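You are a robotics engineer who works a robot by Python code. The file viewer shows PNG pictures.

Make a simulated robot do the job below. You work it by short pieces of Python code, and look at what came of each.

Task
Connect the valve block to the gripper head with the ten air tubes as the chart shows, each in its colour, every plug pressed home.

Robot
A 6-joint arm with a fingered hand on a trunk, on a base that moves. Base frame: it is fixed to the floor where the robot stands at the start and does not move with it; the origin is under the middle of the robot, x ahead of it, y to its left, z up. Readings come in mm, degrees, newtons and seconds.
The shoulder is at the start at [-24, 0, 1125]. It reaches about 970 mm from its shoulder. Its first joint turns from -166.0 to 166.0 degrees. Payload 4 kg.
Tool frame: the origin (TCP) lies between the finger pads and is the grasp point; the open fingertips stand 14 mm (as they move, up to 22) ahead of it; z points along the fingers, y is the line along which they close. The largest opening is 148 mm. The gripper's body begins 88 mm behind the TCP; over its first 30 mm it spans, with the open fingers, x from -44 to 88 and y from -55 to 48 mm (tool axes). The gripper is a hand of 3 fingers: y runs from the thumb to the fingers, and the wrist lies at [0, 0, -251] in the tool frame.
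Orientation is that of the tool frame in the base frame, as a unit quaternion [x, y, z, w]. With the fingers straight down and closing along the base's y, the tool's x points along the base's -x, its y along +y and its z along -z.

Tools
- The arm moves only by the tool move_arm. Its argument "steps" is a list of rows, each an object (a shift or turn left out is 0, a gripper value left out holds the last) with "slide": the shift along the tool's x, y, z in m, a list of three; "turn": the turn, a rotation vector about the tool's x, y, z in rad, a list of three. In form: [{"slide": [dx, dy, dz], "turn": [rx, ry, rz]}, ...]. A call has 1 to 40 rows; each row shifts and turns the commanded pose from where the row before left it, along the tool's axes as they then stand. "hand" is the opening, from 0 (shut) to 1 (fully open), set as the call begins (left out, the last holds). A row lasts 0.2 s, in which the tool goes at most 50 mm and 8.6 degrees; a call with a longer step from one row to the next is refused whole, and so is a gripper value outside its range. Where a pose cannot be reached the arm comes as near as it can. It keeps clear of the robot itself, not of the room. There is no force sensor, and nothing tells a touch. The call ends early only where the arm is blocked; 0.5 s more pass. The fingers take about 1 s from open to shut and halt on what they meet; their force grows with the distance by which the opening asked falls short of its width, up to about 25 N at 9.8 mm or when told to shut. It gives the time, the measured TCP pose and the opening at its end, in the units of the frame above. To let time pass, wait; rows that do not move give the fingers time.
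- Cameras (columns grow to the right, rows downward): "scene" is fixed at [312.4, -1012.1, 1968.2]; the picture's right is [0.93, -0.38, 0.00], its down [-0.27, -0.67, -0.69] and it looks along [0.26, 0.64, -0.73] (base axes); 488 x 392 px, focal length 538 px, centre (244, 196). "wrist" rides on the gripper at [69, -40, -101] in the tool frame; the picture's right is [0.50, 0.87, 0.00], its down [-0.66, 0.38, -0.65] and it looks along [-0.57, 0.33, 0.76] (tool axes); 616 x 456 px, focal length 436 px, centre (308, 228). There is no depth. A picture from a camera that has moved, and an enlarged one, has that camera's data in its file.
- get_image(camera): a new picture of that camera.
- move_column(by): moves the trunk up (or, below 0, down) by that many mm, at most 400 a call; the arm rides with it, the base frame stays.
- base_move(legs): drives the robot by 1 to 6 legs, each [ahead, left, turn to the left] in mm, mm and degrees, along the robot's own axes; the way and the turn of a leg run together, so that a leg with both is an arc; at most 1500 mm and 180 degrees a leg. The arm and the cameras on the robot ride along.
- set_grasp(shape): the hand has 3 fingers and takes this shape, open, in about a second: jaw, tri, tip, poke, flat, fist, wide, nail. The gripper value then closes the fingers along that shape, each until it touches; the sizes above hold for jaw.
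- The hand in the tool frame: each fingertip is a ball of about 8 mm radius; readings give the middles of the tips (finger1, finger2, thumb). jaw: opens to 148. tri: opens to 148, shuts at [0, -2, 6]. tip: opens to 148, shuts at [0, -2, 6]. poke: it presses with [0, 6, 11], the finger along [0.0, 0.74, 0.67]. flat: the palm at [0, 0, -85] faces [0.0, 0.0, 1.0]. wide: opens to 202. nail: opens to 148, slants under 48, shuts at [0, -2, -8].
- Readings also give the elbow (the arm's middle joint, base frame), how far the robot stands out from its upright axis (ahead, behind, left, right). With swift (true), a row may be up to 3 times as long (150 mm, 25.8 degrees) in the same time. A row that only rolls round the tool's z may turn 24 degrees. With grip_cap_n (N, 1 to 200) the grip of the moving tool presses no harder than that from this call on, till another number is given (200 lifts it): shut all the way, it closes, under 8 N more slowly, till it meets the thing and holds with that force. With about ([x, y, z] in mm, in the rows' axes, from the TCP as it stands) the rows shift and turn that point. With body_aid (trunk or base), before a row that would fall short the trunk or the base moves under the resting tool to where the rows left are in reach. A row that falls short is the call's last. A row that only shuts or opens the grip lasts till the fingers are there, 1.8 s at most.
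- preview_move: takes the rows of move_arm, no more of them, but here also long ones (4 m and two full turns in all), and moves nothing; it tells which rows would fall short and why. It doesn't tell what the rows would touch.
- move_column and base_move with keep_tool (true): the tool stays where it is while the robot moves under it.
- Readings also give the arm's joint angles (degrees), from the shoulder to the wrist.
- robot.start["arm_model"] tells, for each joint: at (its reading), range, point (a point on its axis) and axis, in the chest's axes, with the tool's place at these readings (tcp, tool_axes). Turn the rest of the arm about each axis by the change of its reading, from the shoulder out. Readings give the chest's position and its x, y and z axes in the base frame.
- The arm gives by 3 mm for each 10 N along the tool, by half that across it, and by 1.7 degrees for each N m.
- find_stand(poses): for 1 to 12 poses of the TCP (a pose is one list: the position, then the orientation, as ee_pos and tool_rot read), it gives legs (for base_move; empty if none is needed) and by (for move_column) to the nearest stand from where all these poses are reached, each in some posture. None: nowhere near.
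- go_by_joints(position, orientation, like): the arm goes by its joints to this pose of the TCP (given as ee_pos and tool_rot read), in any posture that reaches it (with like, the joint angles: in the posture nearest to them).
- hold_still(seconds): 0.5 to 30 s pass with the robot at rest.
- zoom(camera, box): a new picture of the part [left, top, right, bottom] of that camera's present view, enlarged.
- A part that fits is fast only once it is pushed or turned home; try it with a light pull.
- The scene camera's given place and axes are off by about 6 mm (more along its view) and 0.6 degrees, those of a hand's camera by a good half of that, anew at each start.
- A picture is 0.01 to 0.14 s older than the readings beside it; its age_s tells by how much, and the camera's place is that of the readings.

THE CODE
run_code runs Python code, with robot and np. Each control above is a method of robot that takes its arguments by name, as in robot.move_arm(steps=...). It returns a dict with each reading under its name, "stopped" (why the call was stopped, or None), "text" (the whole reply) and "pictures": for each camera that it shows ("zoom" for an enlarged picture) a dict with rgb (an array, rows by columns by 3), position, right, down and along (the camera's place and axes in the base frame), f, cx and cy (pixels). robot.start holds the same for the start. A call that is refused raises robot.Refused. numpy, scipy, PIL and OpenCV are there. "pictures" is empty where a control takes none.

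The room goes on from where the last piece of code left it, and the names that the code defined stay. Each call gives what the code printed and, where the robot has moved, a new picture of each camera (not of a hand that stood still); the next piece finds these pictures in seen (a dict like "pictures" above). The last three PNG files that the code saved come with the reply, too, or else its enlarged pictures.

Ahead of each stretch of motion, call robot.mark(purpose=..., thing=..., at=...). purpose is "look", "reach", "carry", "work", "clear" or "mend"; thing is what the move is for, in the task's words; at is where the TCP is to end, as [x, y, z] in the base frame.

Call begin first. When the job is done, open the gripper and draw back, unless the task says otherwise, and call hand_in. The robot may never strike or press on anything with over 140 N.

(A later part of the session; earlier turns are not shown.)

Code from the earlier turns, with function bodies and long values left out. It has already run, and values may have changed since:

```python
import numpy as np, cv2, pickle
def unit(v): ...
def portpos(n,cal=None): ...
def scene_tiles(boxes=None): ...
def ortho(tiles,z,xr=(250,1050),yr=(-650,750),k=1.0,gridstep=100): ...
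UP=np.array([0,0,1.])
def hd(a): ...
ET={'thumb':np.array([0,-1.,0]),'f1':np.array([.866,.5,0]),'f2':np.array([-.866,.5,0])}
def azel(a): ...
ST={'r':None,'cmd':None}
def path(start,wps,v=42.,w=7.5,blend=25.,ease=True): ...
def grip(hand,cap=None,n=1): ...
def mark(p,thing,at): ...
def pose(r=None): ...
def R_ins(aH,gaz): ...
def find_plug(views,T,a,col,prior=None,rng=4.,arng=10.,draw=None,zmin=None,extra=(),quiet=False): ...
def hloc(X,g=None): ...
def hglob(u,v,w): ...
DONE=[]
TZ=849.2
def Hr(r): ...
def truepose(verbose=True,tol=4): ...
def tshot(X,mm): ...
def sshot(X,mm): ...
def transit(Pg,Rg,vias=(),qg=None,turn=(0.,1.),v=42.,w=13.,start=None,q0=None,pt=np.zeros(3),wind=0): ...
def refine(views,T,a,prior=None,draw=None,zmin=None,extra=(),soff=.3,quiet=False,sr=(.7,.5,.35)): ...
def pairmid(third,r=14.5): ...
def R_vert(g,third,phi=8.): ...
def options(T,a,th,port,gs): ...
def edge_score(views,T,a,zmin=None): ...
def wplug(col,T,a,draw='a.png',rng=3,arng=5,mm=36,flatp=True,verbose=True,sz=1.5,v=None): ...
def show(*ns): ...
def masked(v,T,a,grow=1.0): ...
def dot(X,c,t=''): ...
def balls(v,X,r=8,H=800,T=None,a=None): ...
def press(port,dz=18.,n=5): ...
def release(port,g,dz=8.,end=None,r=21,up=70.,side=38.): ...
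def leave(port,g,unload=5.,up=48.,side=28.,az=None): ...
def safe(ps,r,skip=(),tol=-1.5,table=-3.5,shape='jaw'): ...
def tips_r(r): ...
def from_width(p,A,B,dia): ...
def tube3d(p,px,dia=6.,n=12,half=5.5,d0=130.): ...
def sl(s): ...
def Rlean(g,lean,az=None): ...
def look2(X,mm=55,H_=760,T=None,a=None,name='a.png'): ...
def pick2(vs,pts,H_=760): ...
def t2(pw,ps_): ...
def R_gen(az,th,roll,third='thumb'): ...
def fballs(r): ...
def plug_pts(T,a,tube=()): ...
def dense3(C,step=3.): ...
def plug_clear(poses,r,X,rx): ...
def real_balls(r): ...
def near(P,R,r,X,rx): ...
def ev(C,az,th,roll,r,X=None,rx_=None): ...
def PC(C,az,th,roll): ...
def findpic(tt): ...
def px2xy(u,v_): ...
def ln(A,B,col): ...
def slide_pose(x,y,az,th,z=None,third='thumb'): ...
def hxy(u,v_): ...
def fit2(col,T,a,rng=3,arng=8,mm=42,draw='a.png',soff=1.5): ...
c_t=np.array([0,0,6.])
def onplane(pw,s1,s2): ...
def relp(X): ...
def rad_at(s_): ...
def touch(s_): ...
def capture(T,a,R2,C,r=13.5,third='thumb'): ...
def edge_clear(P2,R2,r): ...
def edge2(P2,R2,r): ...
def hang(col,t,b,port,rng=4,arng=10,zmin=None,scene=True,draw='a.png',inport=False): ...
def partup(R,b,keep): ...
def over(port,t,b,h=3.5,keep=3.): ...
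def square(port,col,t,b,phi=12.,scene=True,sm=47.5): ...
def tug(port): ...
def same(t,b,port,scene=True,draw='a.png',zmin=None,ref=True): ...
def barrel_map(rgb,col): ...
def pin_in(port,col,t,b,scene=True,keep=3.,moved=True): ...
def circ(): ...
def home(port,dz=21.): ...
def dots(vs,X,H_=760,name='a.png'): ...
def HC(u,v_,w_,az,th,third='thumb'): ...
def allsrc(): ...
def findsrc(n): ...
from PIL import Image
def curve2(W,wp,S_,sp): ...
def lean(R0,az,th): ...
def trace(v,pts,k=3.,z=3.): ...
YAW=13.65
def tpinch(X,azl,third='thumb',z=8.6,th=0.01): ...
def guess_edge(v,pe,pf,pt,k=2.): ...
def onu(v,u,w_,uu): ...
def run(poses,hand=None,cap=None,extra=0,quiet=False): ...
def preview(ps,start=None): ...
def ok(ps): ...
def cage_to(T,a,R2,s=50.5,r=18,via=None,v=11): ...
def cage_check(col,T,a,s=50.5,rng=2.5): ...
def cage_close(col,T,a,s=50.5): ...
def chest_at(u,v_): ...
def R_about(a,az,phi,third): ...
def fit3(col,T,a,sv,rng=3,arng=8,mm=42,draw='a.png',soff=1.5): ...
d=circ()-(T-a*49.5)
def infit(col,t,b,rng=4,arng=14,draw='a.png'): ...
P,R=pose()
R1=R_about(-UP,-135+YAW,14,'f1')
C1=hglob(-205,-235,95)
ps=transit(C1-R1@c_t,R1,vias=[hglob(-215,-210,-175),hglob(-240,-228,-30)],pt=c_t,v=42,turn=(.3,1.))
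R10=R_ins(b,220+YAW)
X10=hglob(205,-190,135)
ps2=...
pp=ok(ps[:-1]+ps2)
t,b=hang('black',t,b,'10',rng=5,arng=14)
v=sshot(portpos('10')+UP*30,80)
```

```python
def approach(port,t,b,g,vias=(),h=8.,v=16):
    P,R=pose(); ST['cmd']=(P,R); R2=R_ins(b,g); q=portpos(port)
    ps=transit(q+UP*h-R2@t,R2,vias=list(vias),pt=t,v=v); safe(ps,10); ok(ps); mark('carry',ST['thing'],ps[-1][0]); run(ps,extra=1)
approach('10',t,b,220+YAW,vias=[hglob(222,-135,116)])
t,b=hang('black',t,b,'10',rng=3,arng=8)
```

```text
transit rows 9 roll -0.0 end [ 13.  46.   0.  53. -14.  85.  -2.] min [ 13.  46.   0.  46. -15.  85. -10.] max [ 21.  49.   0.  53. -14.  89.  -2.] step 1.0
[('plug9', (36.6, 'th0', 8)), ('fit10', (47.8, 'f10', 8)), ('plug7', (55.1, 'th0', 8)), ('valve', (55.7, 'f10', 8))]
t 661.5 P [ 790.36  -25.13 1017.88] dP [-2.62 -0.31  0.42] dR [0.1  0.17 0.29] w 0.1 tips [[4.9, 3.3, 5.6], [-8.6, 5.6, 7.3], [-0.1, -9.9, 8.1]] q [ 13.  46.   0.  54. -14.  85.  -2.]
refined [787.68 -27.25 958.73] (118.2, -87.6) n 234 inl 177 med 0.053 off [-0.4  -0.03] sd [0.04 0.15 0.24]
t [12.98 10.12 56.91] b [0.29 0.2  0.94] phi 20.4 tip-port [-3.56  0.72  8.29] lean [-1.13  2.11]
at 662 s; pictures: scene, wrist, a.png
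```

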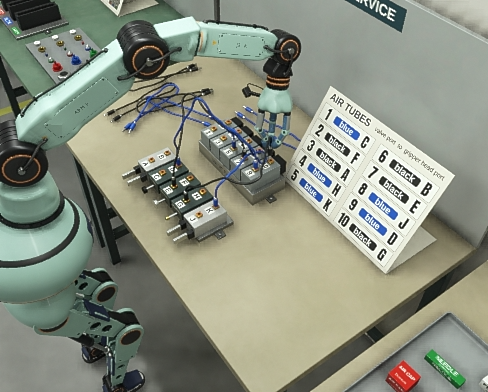

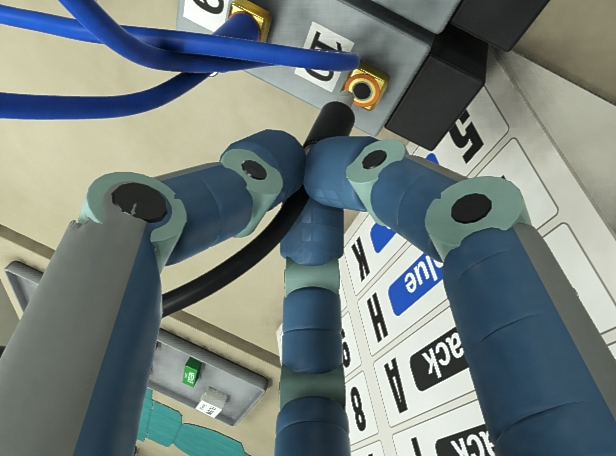

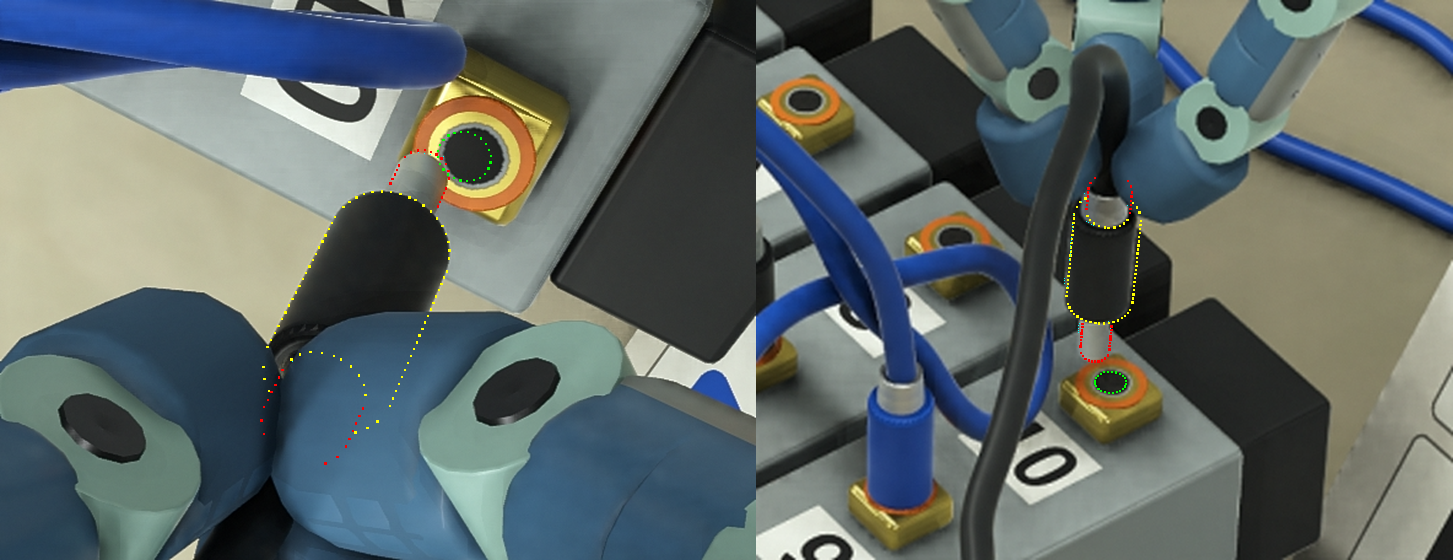

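```python
t,b=pin_in('10','black',t,b,moved=False); print(circ()-portpos('10'))
```

```text
moved [ 0.05 -0.06  0.01] phi 20.5 tip-port [-1.37  0.55  2.66] lean [-1.36  2.2 ]
refined [791.59 -27.16 945.59] (111.3, -87.0) n 201 inl 157 med 0.052 off [ 0.17 -0.26] sd [0.04 0.15 0.24]
t [13.19 10.05 56.58] b [0.3  0.2  0.93] phi 21.0 tip-port [ 0.36  0.8  -4.84] lean [-1.1   2.82]
[ 0.83 -1.01 48.33]
at 664 s; pictures: scene, wrist, a.png
```

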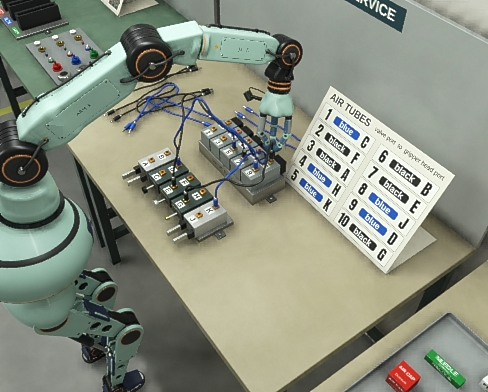

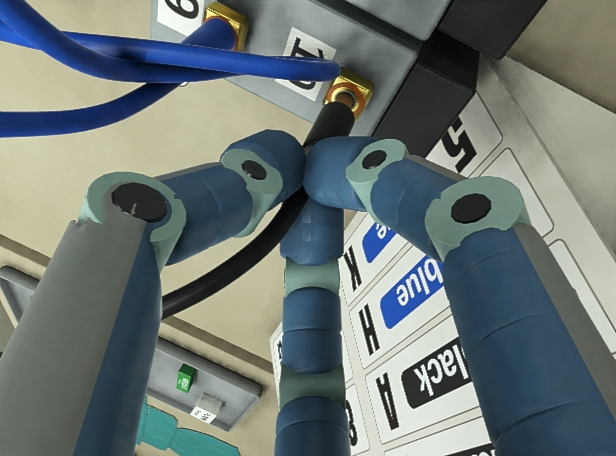

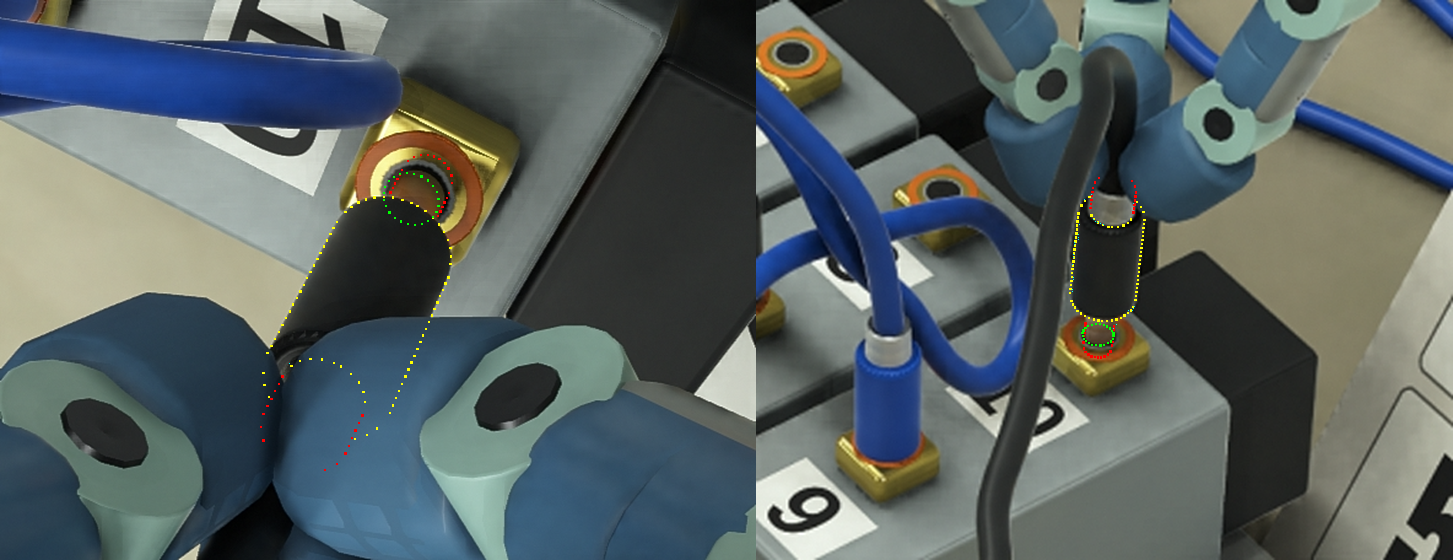

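```python
def home2(port,end=23.8):
    c=circ()-portpos(port); assert np.hypot(*c[:2])<4.5 and 40<c[2]<53,c
    home(port,dz=c[2]-end); print(circ()-portpos(port))
t,b=square('10','black',t,b,phi=12)
P,R=pose(); d=P+R@t-portpos('10'); assert np.hypot(*d[:2])<2.5 and d[2]<-3 and (R@b)[2]<-.985
home2('10')
```

```text
refined [792.11 -27.98 943.12] (110.7, -88.7) n 184 inl 140 med 0.094 off [-0.51 -0.04] sd [0.07 0.15 0.27]
t [ 8.39  5.49 57.19] b [0.2  0.11 0.97] phi 13.2 tip-port [ 0.88 -0.01 -7.31] lean [-0.47  1.25]
top [ 1.41 -0.74 44.71]
t 666.9 P [791.9  -24.31 991.  ] dP [-0.2   0.98 10.78] dR [-0.05 -0.31 -0.05] w 0.1 tips [[5.1, 4.7, 5.0], [-8.0, 5.4, 6.1], [0.2, -10.3, 6.5]] q [ 15.  42.   0.  64. -10.  72.  -2.]
[-0.61  1.09 35.17]
at 667 s; pictures: scene, wrist, a.png, b.png
```

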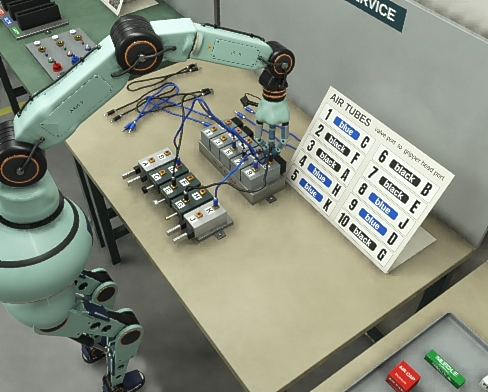

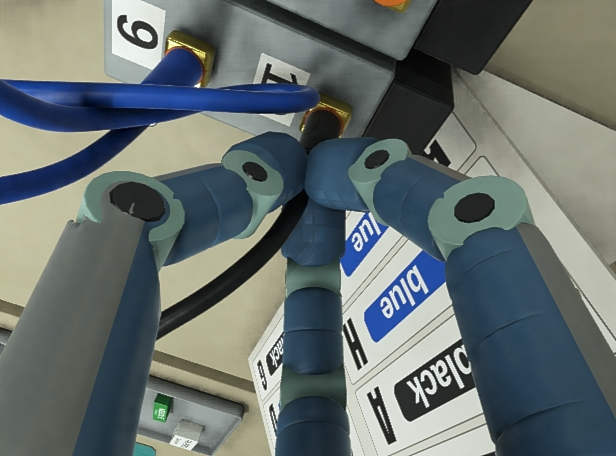

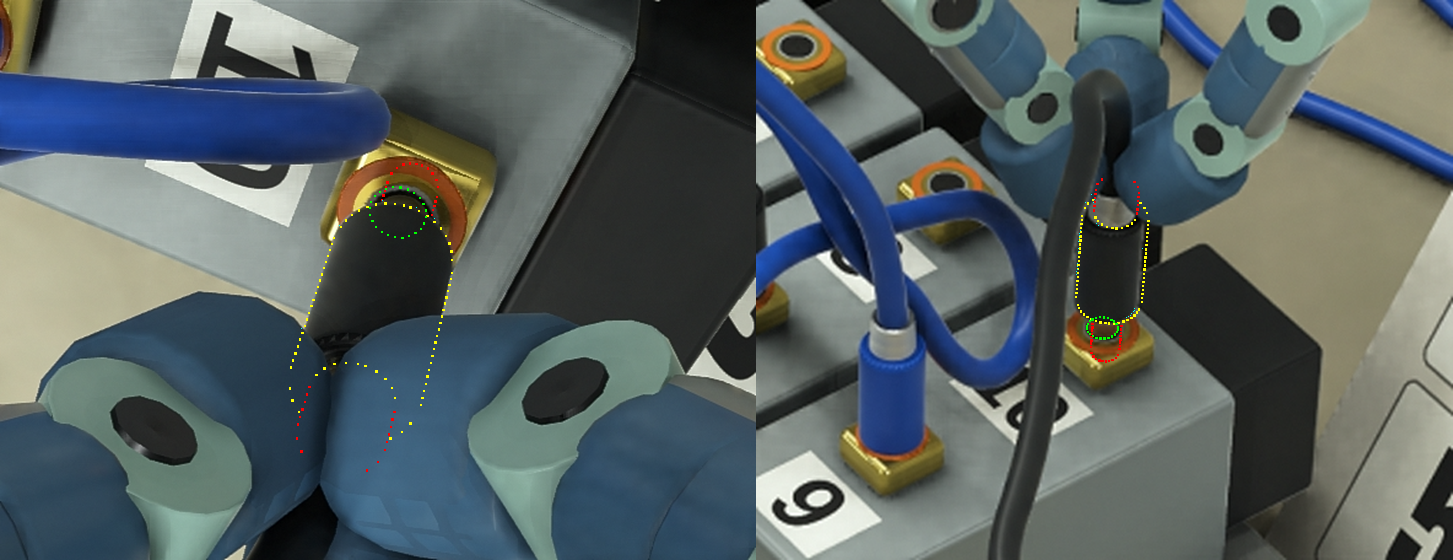

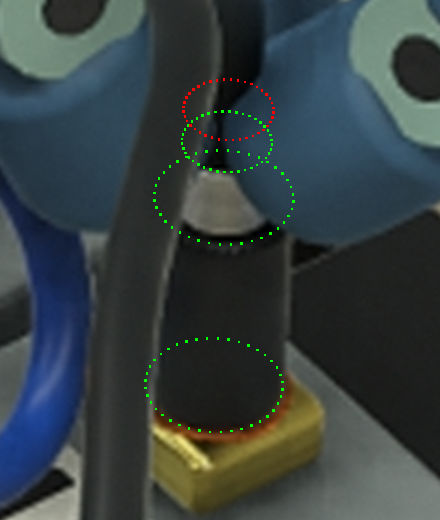

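```python
tug('10')
tiles=scene_tiles([[x,y,x+100,y+80] for x in (60,145,225) for y in (40,105)])
ortho(tiles,TZ+3,xr=(330,1000),yr=(100,760),k=2.0).save('a.png')
```

```text
t 668.1 P [791.99 -24.23 994.96] dP [-0.1   1.06 -0.54] dR [ 0.15  0.09 -0.1 ] w 0.1 tips [[5.3, 3.6, 6.5], [-8.6, 6.4, 6.9], [-0.3, -9.8, 8.0]] q [15. 42.  0. 64. -9. 72. -2.]
t 669.2 P [792.23 -24.37 990.3 ] dP [0.13 0.92 9.47] dR [-0.11 -0.34  0.  ] w 0.1 tips [[5.1, 3.2, 4.5], [-8.0, 5.4, 5.1], [-0.1, -9.2, 7.5]] q [ 15.  43.   0.  64. -10.  72.  -2.]
at 669 s; pictures: scene, wrist, b.png, a.png
```

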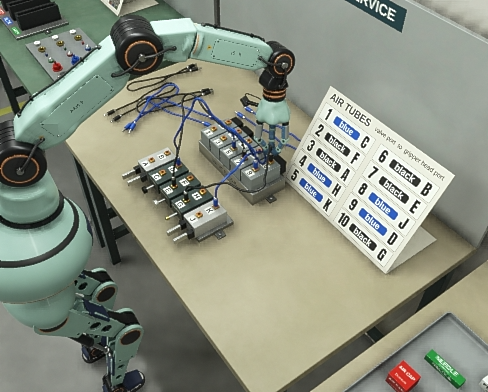

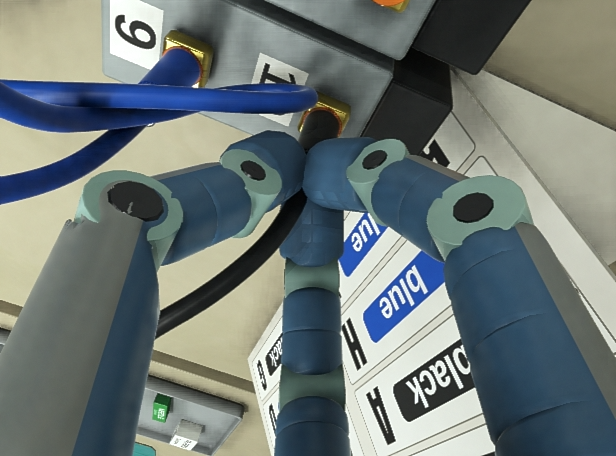

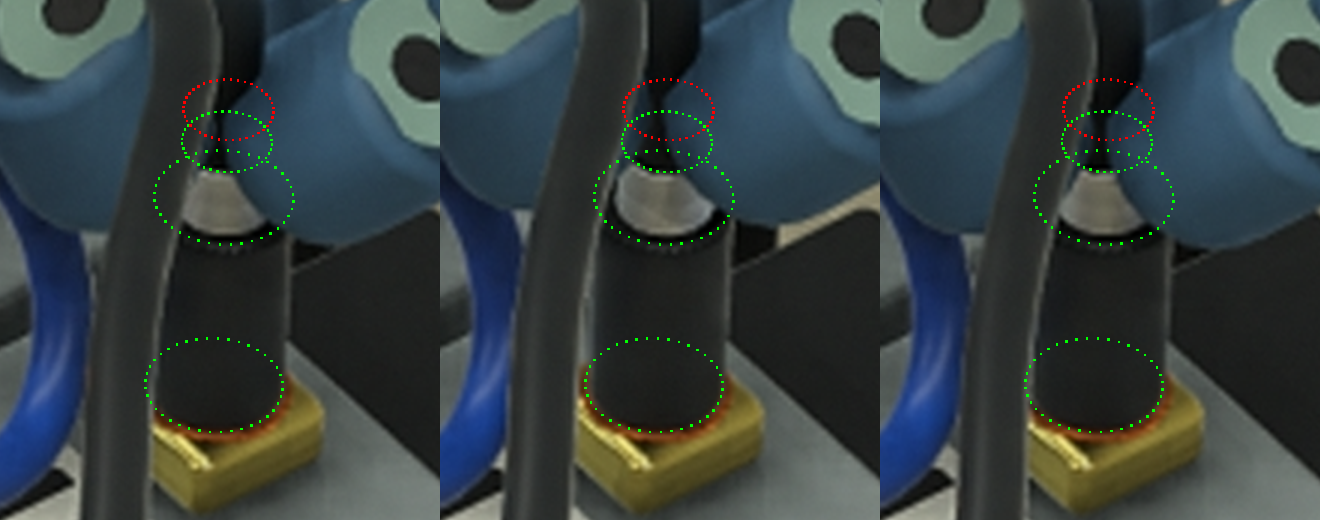

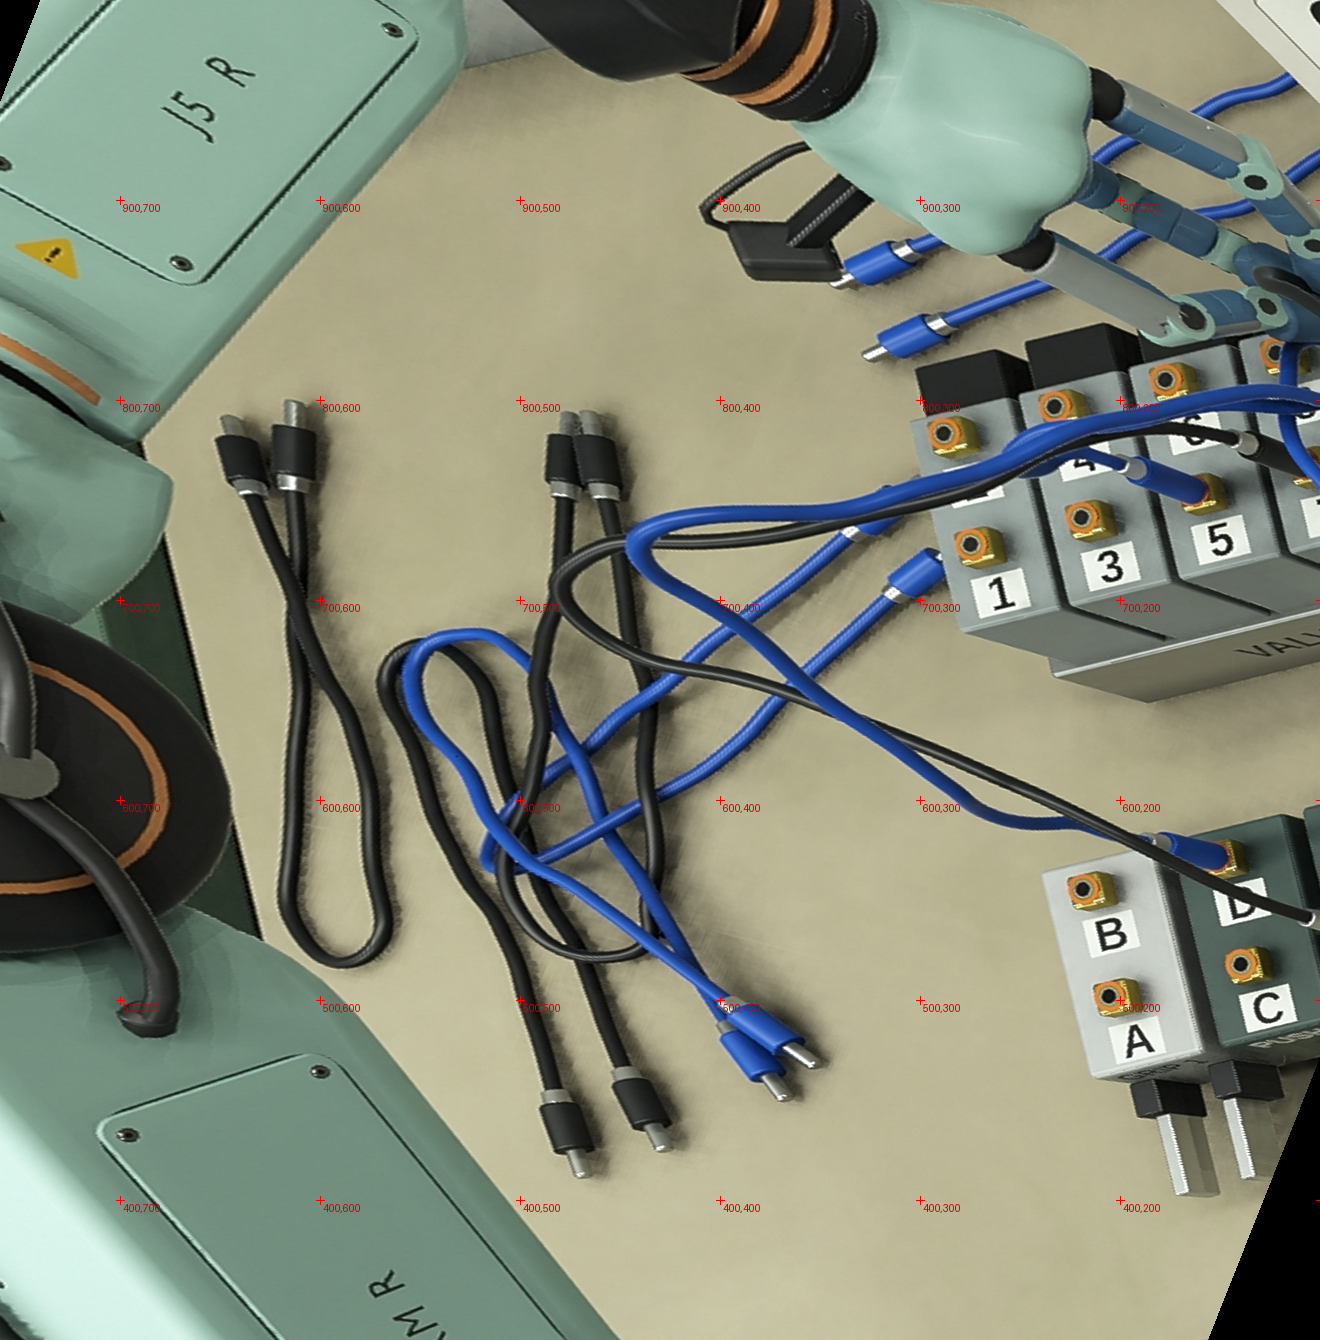

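```python
DONE.append('10')
v=sshot(hglob(140,450,5),150); Image.fromarray(v['rgb']).resize((1708,1372),Image.LANCZOS).save('a.png'); VP=v
ortho([sshot(hglob(u_,v_,5),95) for u_,v_ in ((60,430),(170,450),(0,380),(120,370))],TZ+6,xr=(420,740),yr=(320,620),k=4.5,gridstep=50).save('b.png')
```

```text
at 669 s; pictures: a.png, b.png
```

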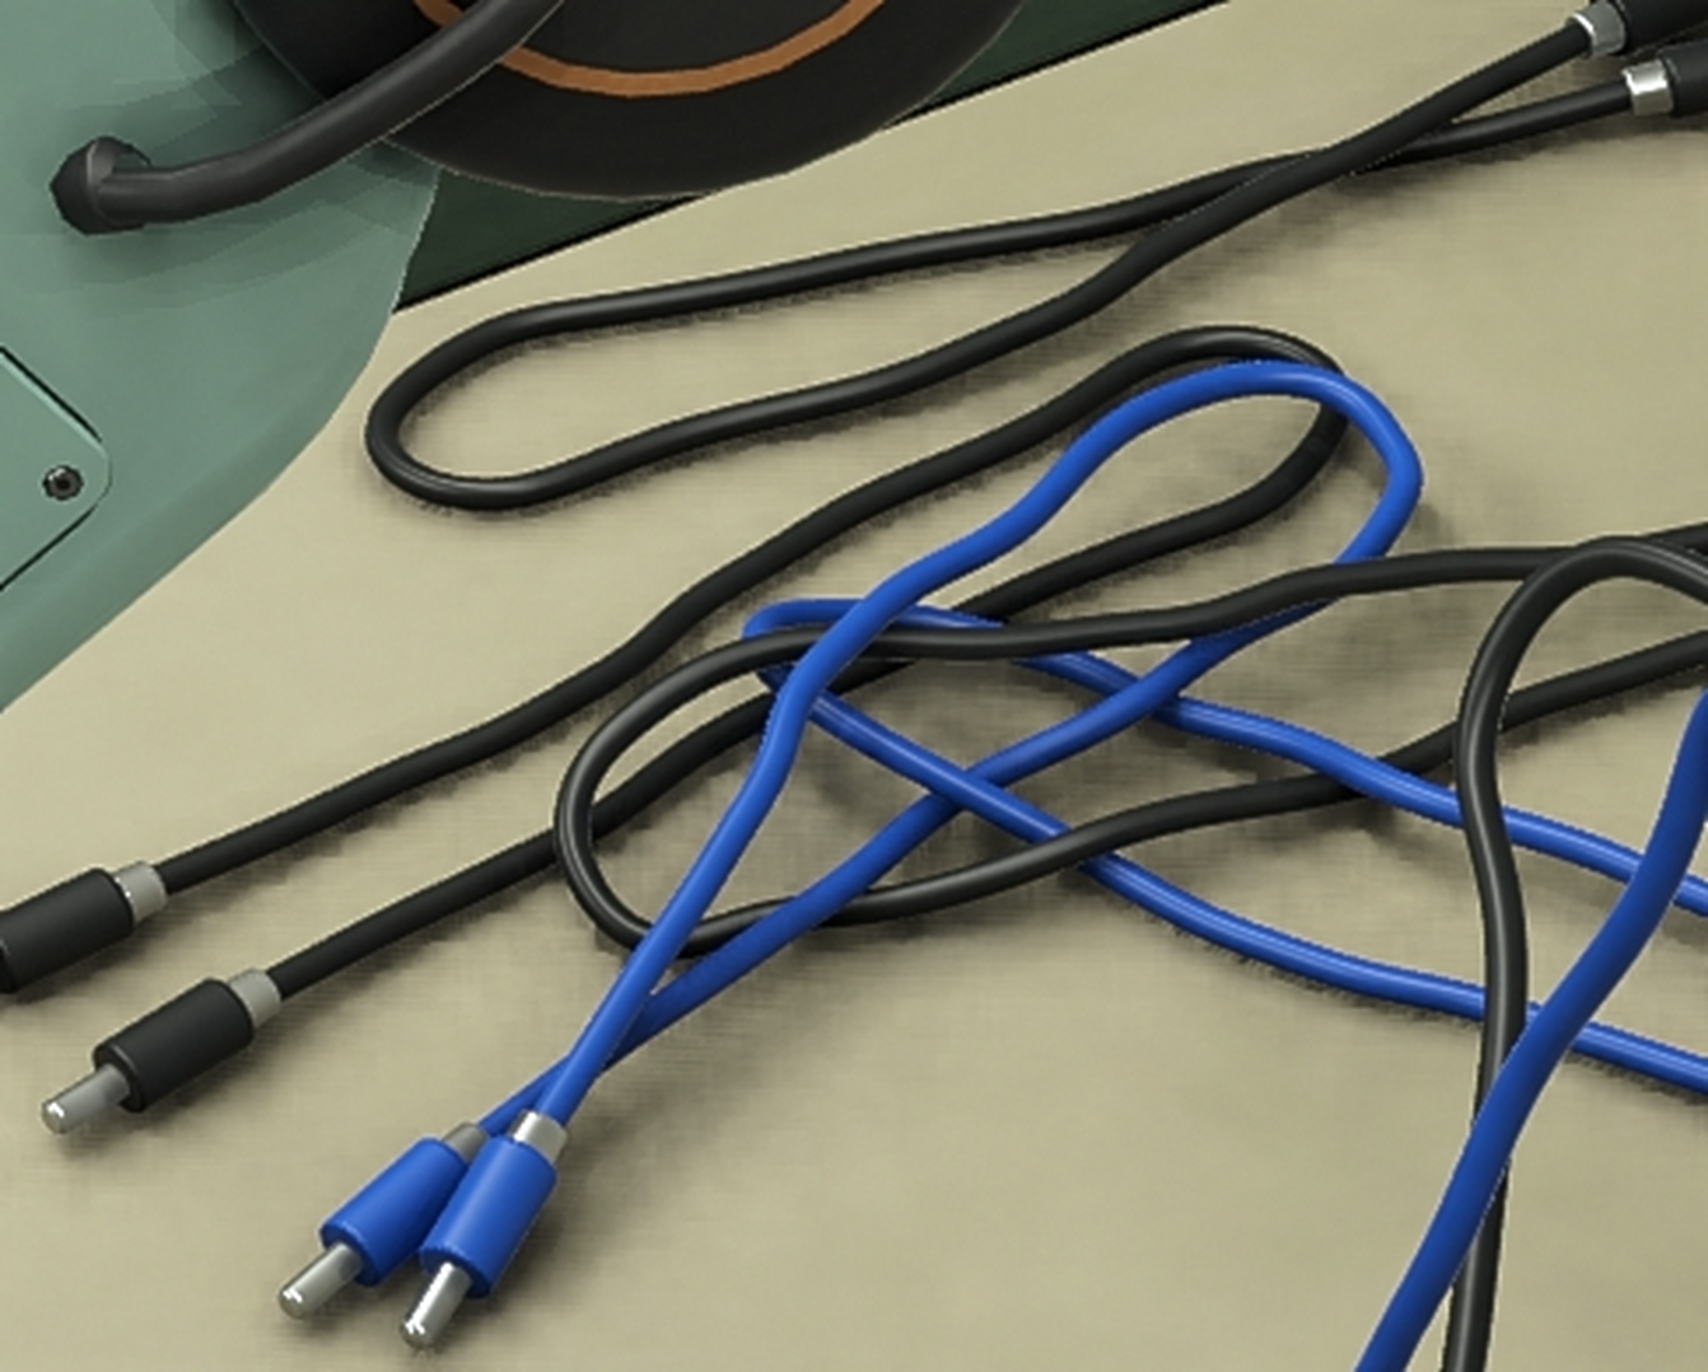

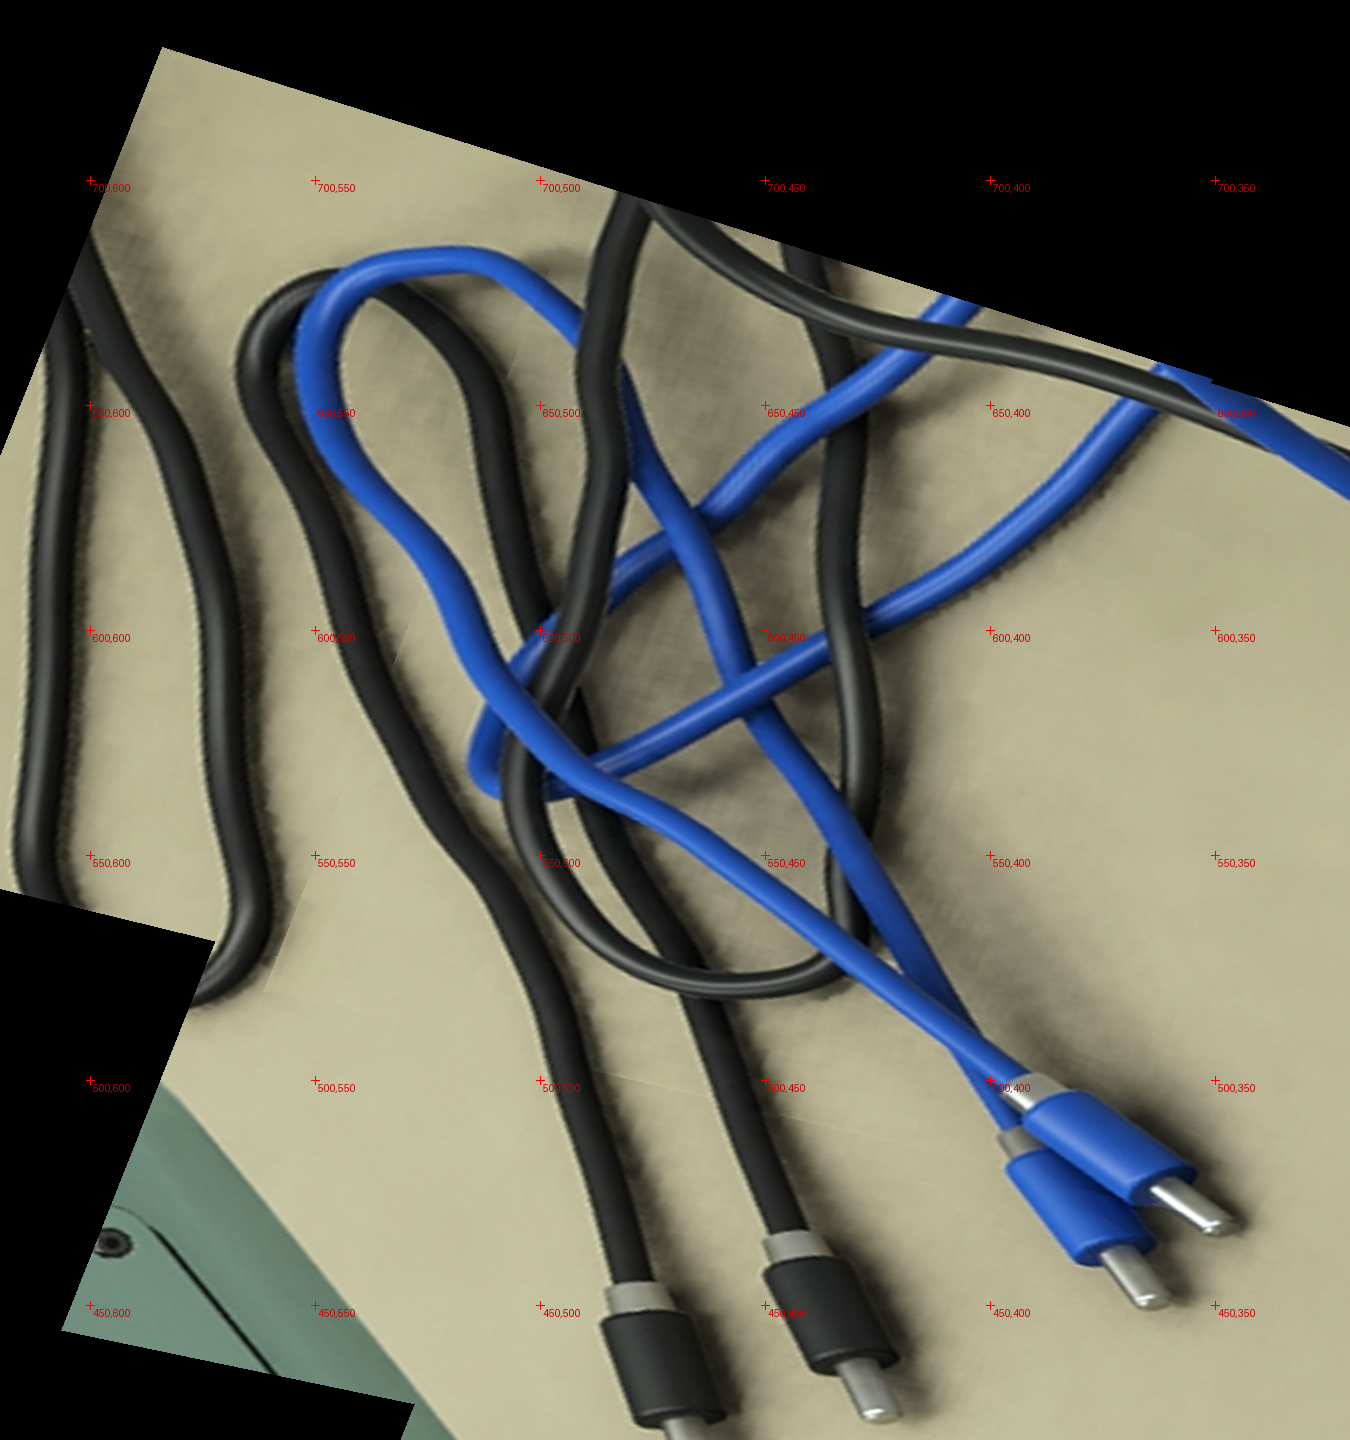

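```python
XK4,sK4=trace(VP,[(48,1115),(0,0)],k=3.5); 
XK4,sK4=trace(VP,[(165,882),(300,817),(420,762),(520,722),(620,670),(690,602),(780,553)],k=3.5)
for X,s_ in zip(XK4,sK4): print(round(s_+45),hloc(X).round())
Xp=np.array([np.interp(116-45,sK4,XK4[:,i]) for i in range(3)]); dirn=azel(XK4[2]-XK4[3])[0]; print(hloc(Xp),dirn)
azl=dirn+90
ps=leave('10',0,unload=5,up=60,side=20,az=50)
Pg,Rg=tpinch(Xp,azl,'f2',z=34)
ps2=transit(Pg,Rg,vias=[hglob(225,-50,290),hglob(150,150,335),hglob(70,380,230),hglob(62,470,110)],pt=c_t,v=44,start=ps[-1])
safe(ps2,21); pp=ok(ps+ps2)
mark('clear',ST['thing'],ps[-1][0])
run(ps,hand=Hr(21),cap=200,quiet=True)
ST['thing']='black tube 3-A'; mark('reach',ST['thing'],Pg-UP*25)
run(ps2,hand=Hr(19),extra=1)
truepose(); vs=look2(Xp,60); dots(vs,list(XK4)+[Xp])
```

```text
45 [ 21. 471.   3.]
72 [ 47. 474.   3.]
95 [ 71. 476.   3.]
114 [ 90. 476.   3.]
135 [110. 480.   3.]
157 [129. 490.   3.]
176 [149. 493.   3.]
[ 91.62 476.62   3.  ] -165.9
transit rows 24 roll 20.0 end [-41.  43.   0.  85.  -7.  47.  74.] min [-42.  15.   0.  55. -10.  47.  -3.] max [15. 43.  0. 91. -5. 88. 74.] step 10.0
[('table', (24.5, 'th0', 23)), ('plug10', (52.2, 'th0', 0)), ('plug9', (65.4, 'th0', 0)), ('plug7', (69.6, 'th0', 0))]
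t 675.7 P [523.02 508.78 890.52] dP [0.22 1.1  1.32] dR [0.04 0.42 0.06] w 21.0 tips [[17.4, 9.4, 6.7], [-16.7, 8.8, 5.5], [0.1, -19.5, 5.4]] q [-41.  43.   0.  84.  -6.  48.  74.]
no ports seen
at 676 s; pictures: scene, wrist, a.png
```

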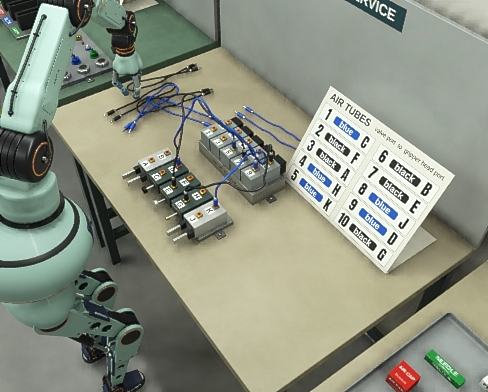

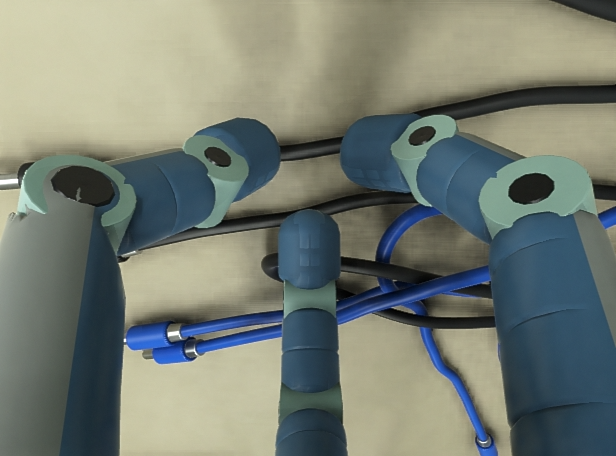

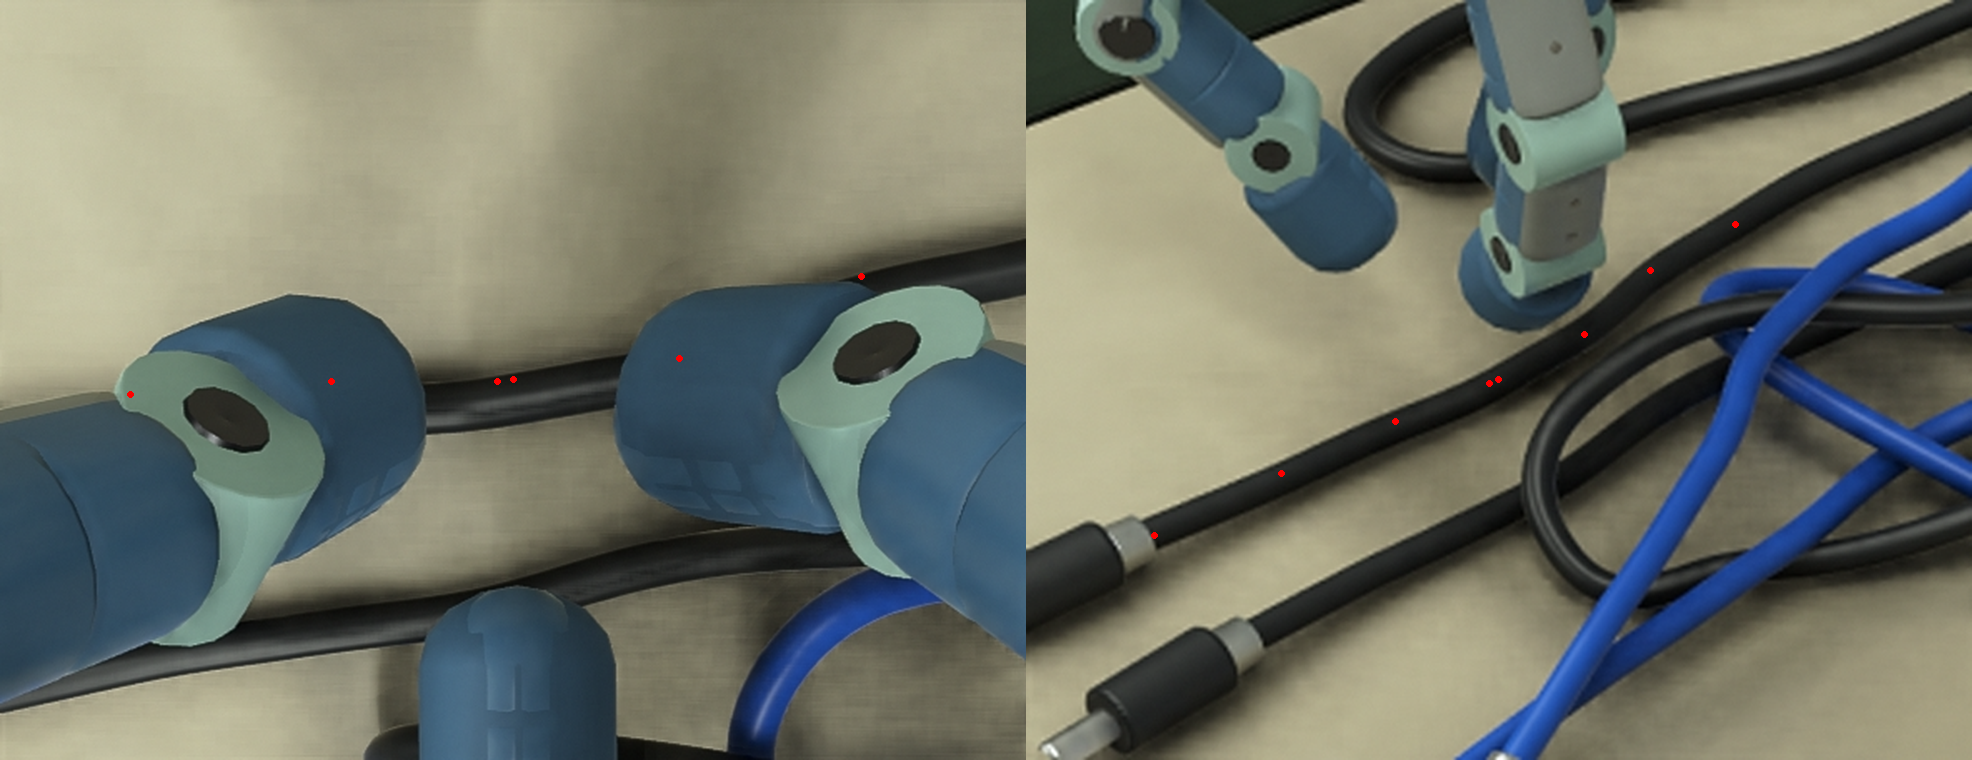

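```python
P,R=pose(); ST['cmd']=(P,R)
Xp2=Xp+hd(azl)*1.8; Pg,Rg=tpinch(Xp2,azl,'f2',z=9.3)
run(path((P,R),[(Pg,Rg)],v=12),quiet=True); grip(0,5)
C0=Pg+Rg@c_t; C1=hglob(-45,484,10.5)
ps=transit(C1-Rg@c_t,Rg,pt=c_t,v=18)
mark('carry',ST['thing'],hglob(-163,495,10))
run(ps,extra=1)
v=sshot(hglob(50,450,5),230); Image.fromarray(v['rgb']).resize((1464,1176),Image.LANCZOS).save('a.png'); VB=v
```

```text
t 677.7 P [524.21 507.55 866.81] dP [0.97 1.62 2.31] dR [ 0.08 -0.32  0.04] w 4.5 tips [[10.9, 6.1, 7.3], [-10.5, 5.9, 7.1], [0.2, -10.4, 6.4]] q [-41.  45.   0.  85.  -7.  45.  74.]
transit rows 11 roll -0.0 end [-51.  36.   0. 107. -11.  33.  89.] min [-51.  36.   0.  85. -11.  33.  74.] max [-41.  45.   0. 107.  -7.  45.  89.] step 3.0
t 680.5 P [389.77 476.77 866.65] dP [ 0.68 -2.68  0.95] dR [ 0.08 -0.44  0.08] w 0.1 tips [[6.8, 4.3, 7.3], [-7.4, 6.4, 7.9], [0.1, -2.7, 5.6]] q [-51.  36.   0. 107. -12.  33.  90.]
at 681 s; pictures: scene, wrist, a.png
```

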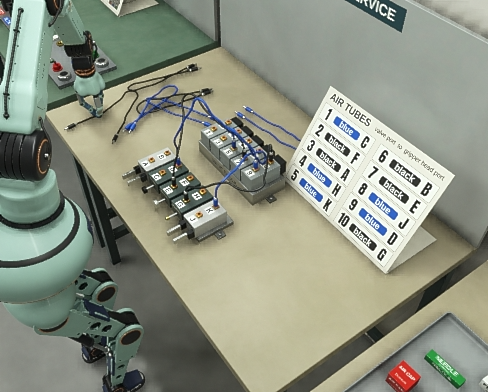

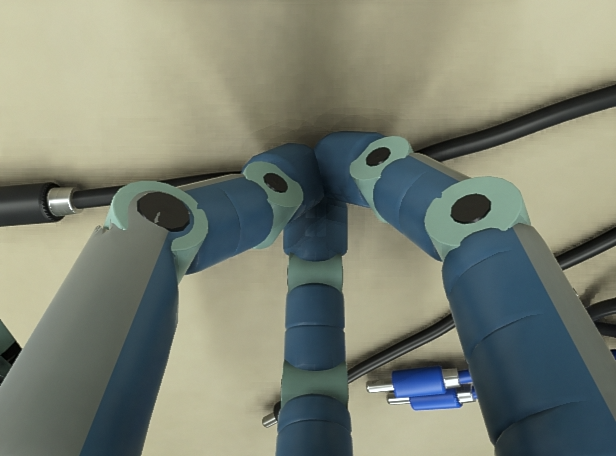

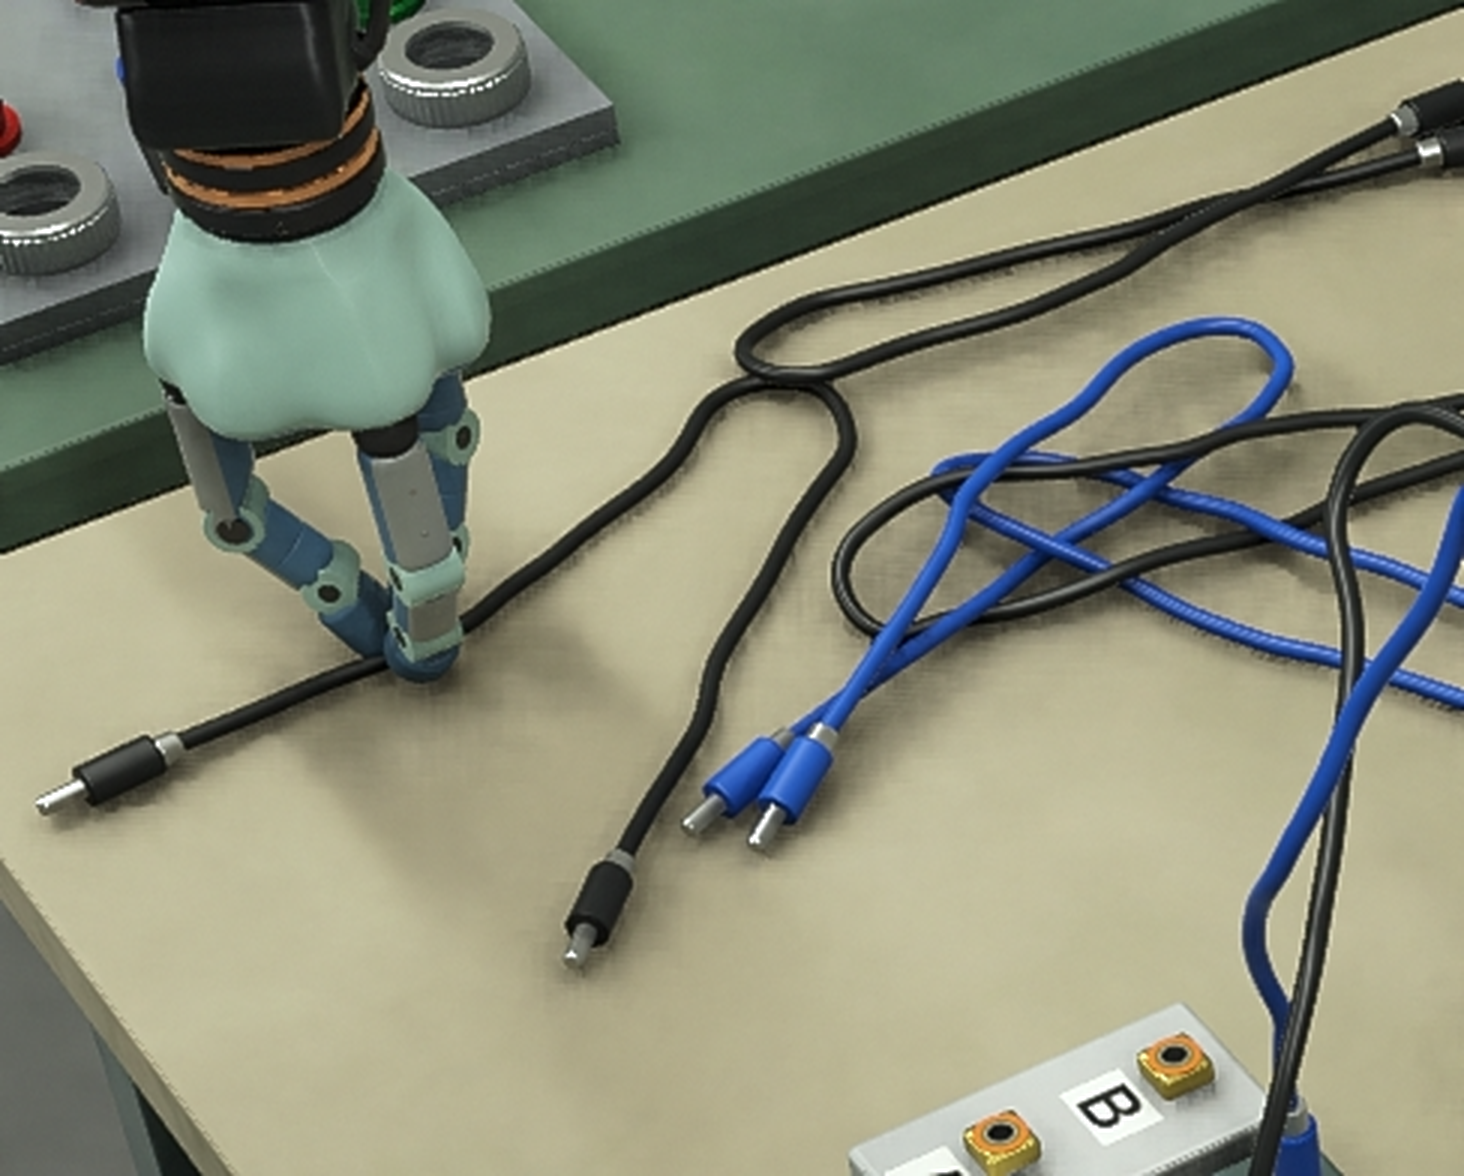

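```python
Xs,ss=trace(VB,[(42,805),(184,741)],z=5); print(hloc(Xs).round(),azel(Xs[0]-Xs[1]),'grip s',45+np.linalg.norm((circ()-Xs[1])[:2]))
Pc,Rc=ST['cmd']; C1=hglob(-166,462,10.3)
ps=transit(C1-Rc@c_t,Rc,pt=c_t,v=18)
run(ps,extra=1)
v=sshot(hglob(-190,450,0),130); Image.fromarray(v['rgb']).resize((976,784),Image.LANCZOS).save('a.png'); VB=v
```

```text
[[-161.  474.    5.]
 [-115.  478.    5.]] (-161.9, 0.0) grip s 118.40330799242216
transit rows 10 roll 0.0 end [-63.  30.   0. 124. -17.  23. 107.] min [-63.  30.   0. 107. -17.  23.  90.] max [-51.  36.   0. 124. -11.  33. 107.] step 3.0
t 682.9 P [277.27 430.   866.88] dP [0.57 0.49 1.38] dR [-0.02 -0.42  0.1 ] w 0.1 tips [[6.8, 4.3, 7.3], [-7.4, 6.4, 7.9], [0.1, -2.7, 5.6]] q [-63.  30.   0. 124. -18.  24. 108.]
at 683 s; pictures: scene, wrist, a.png
```

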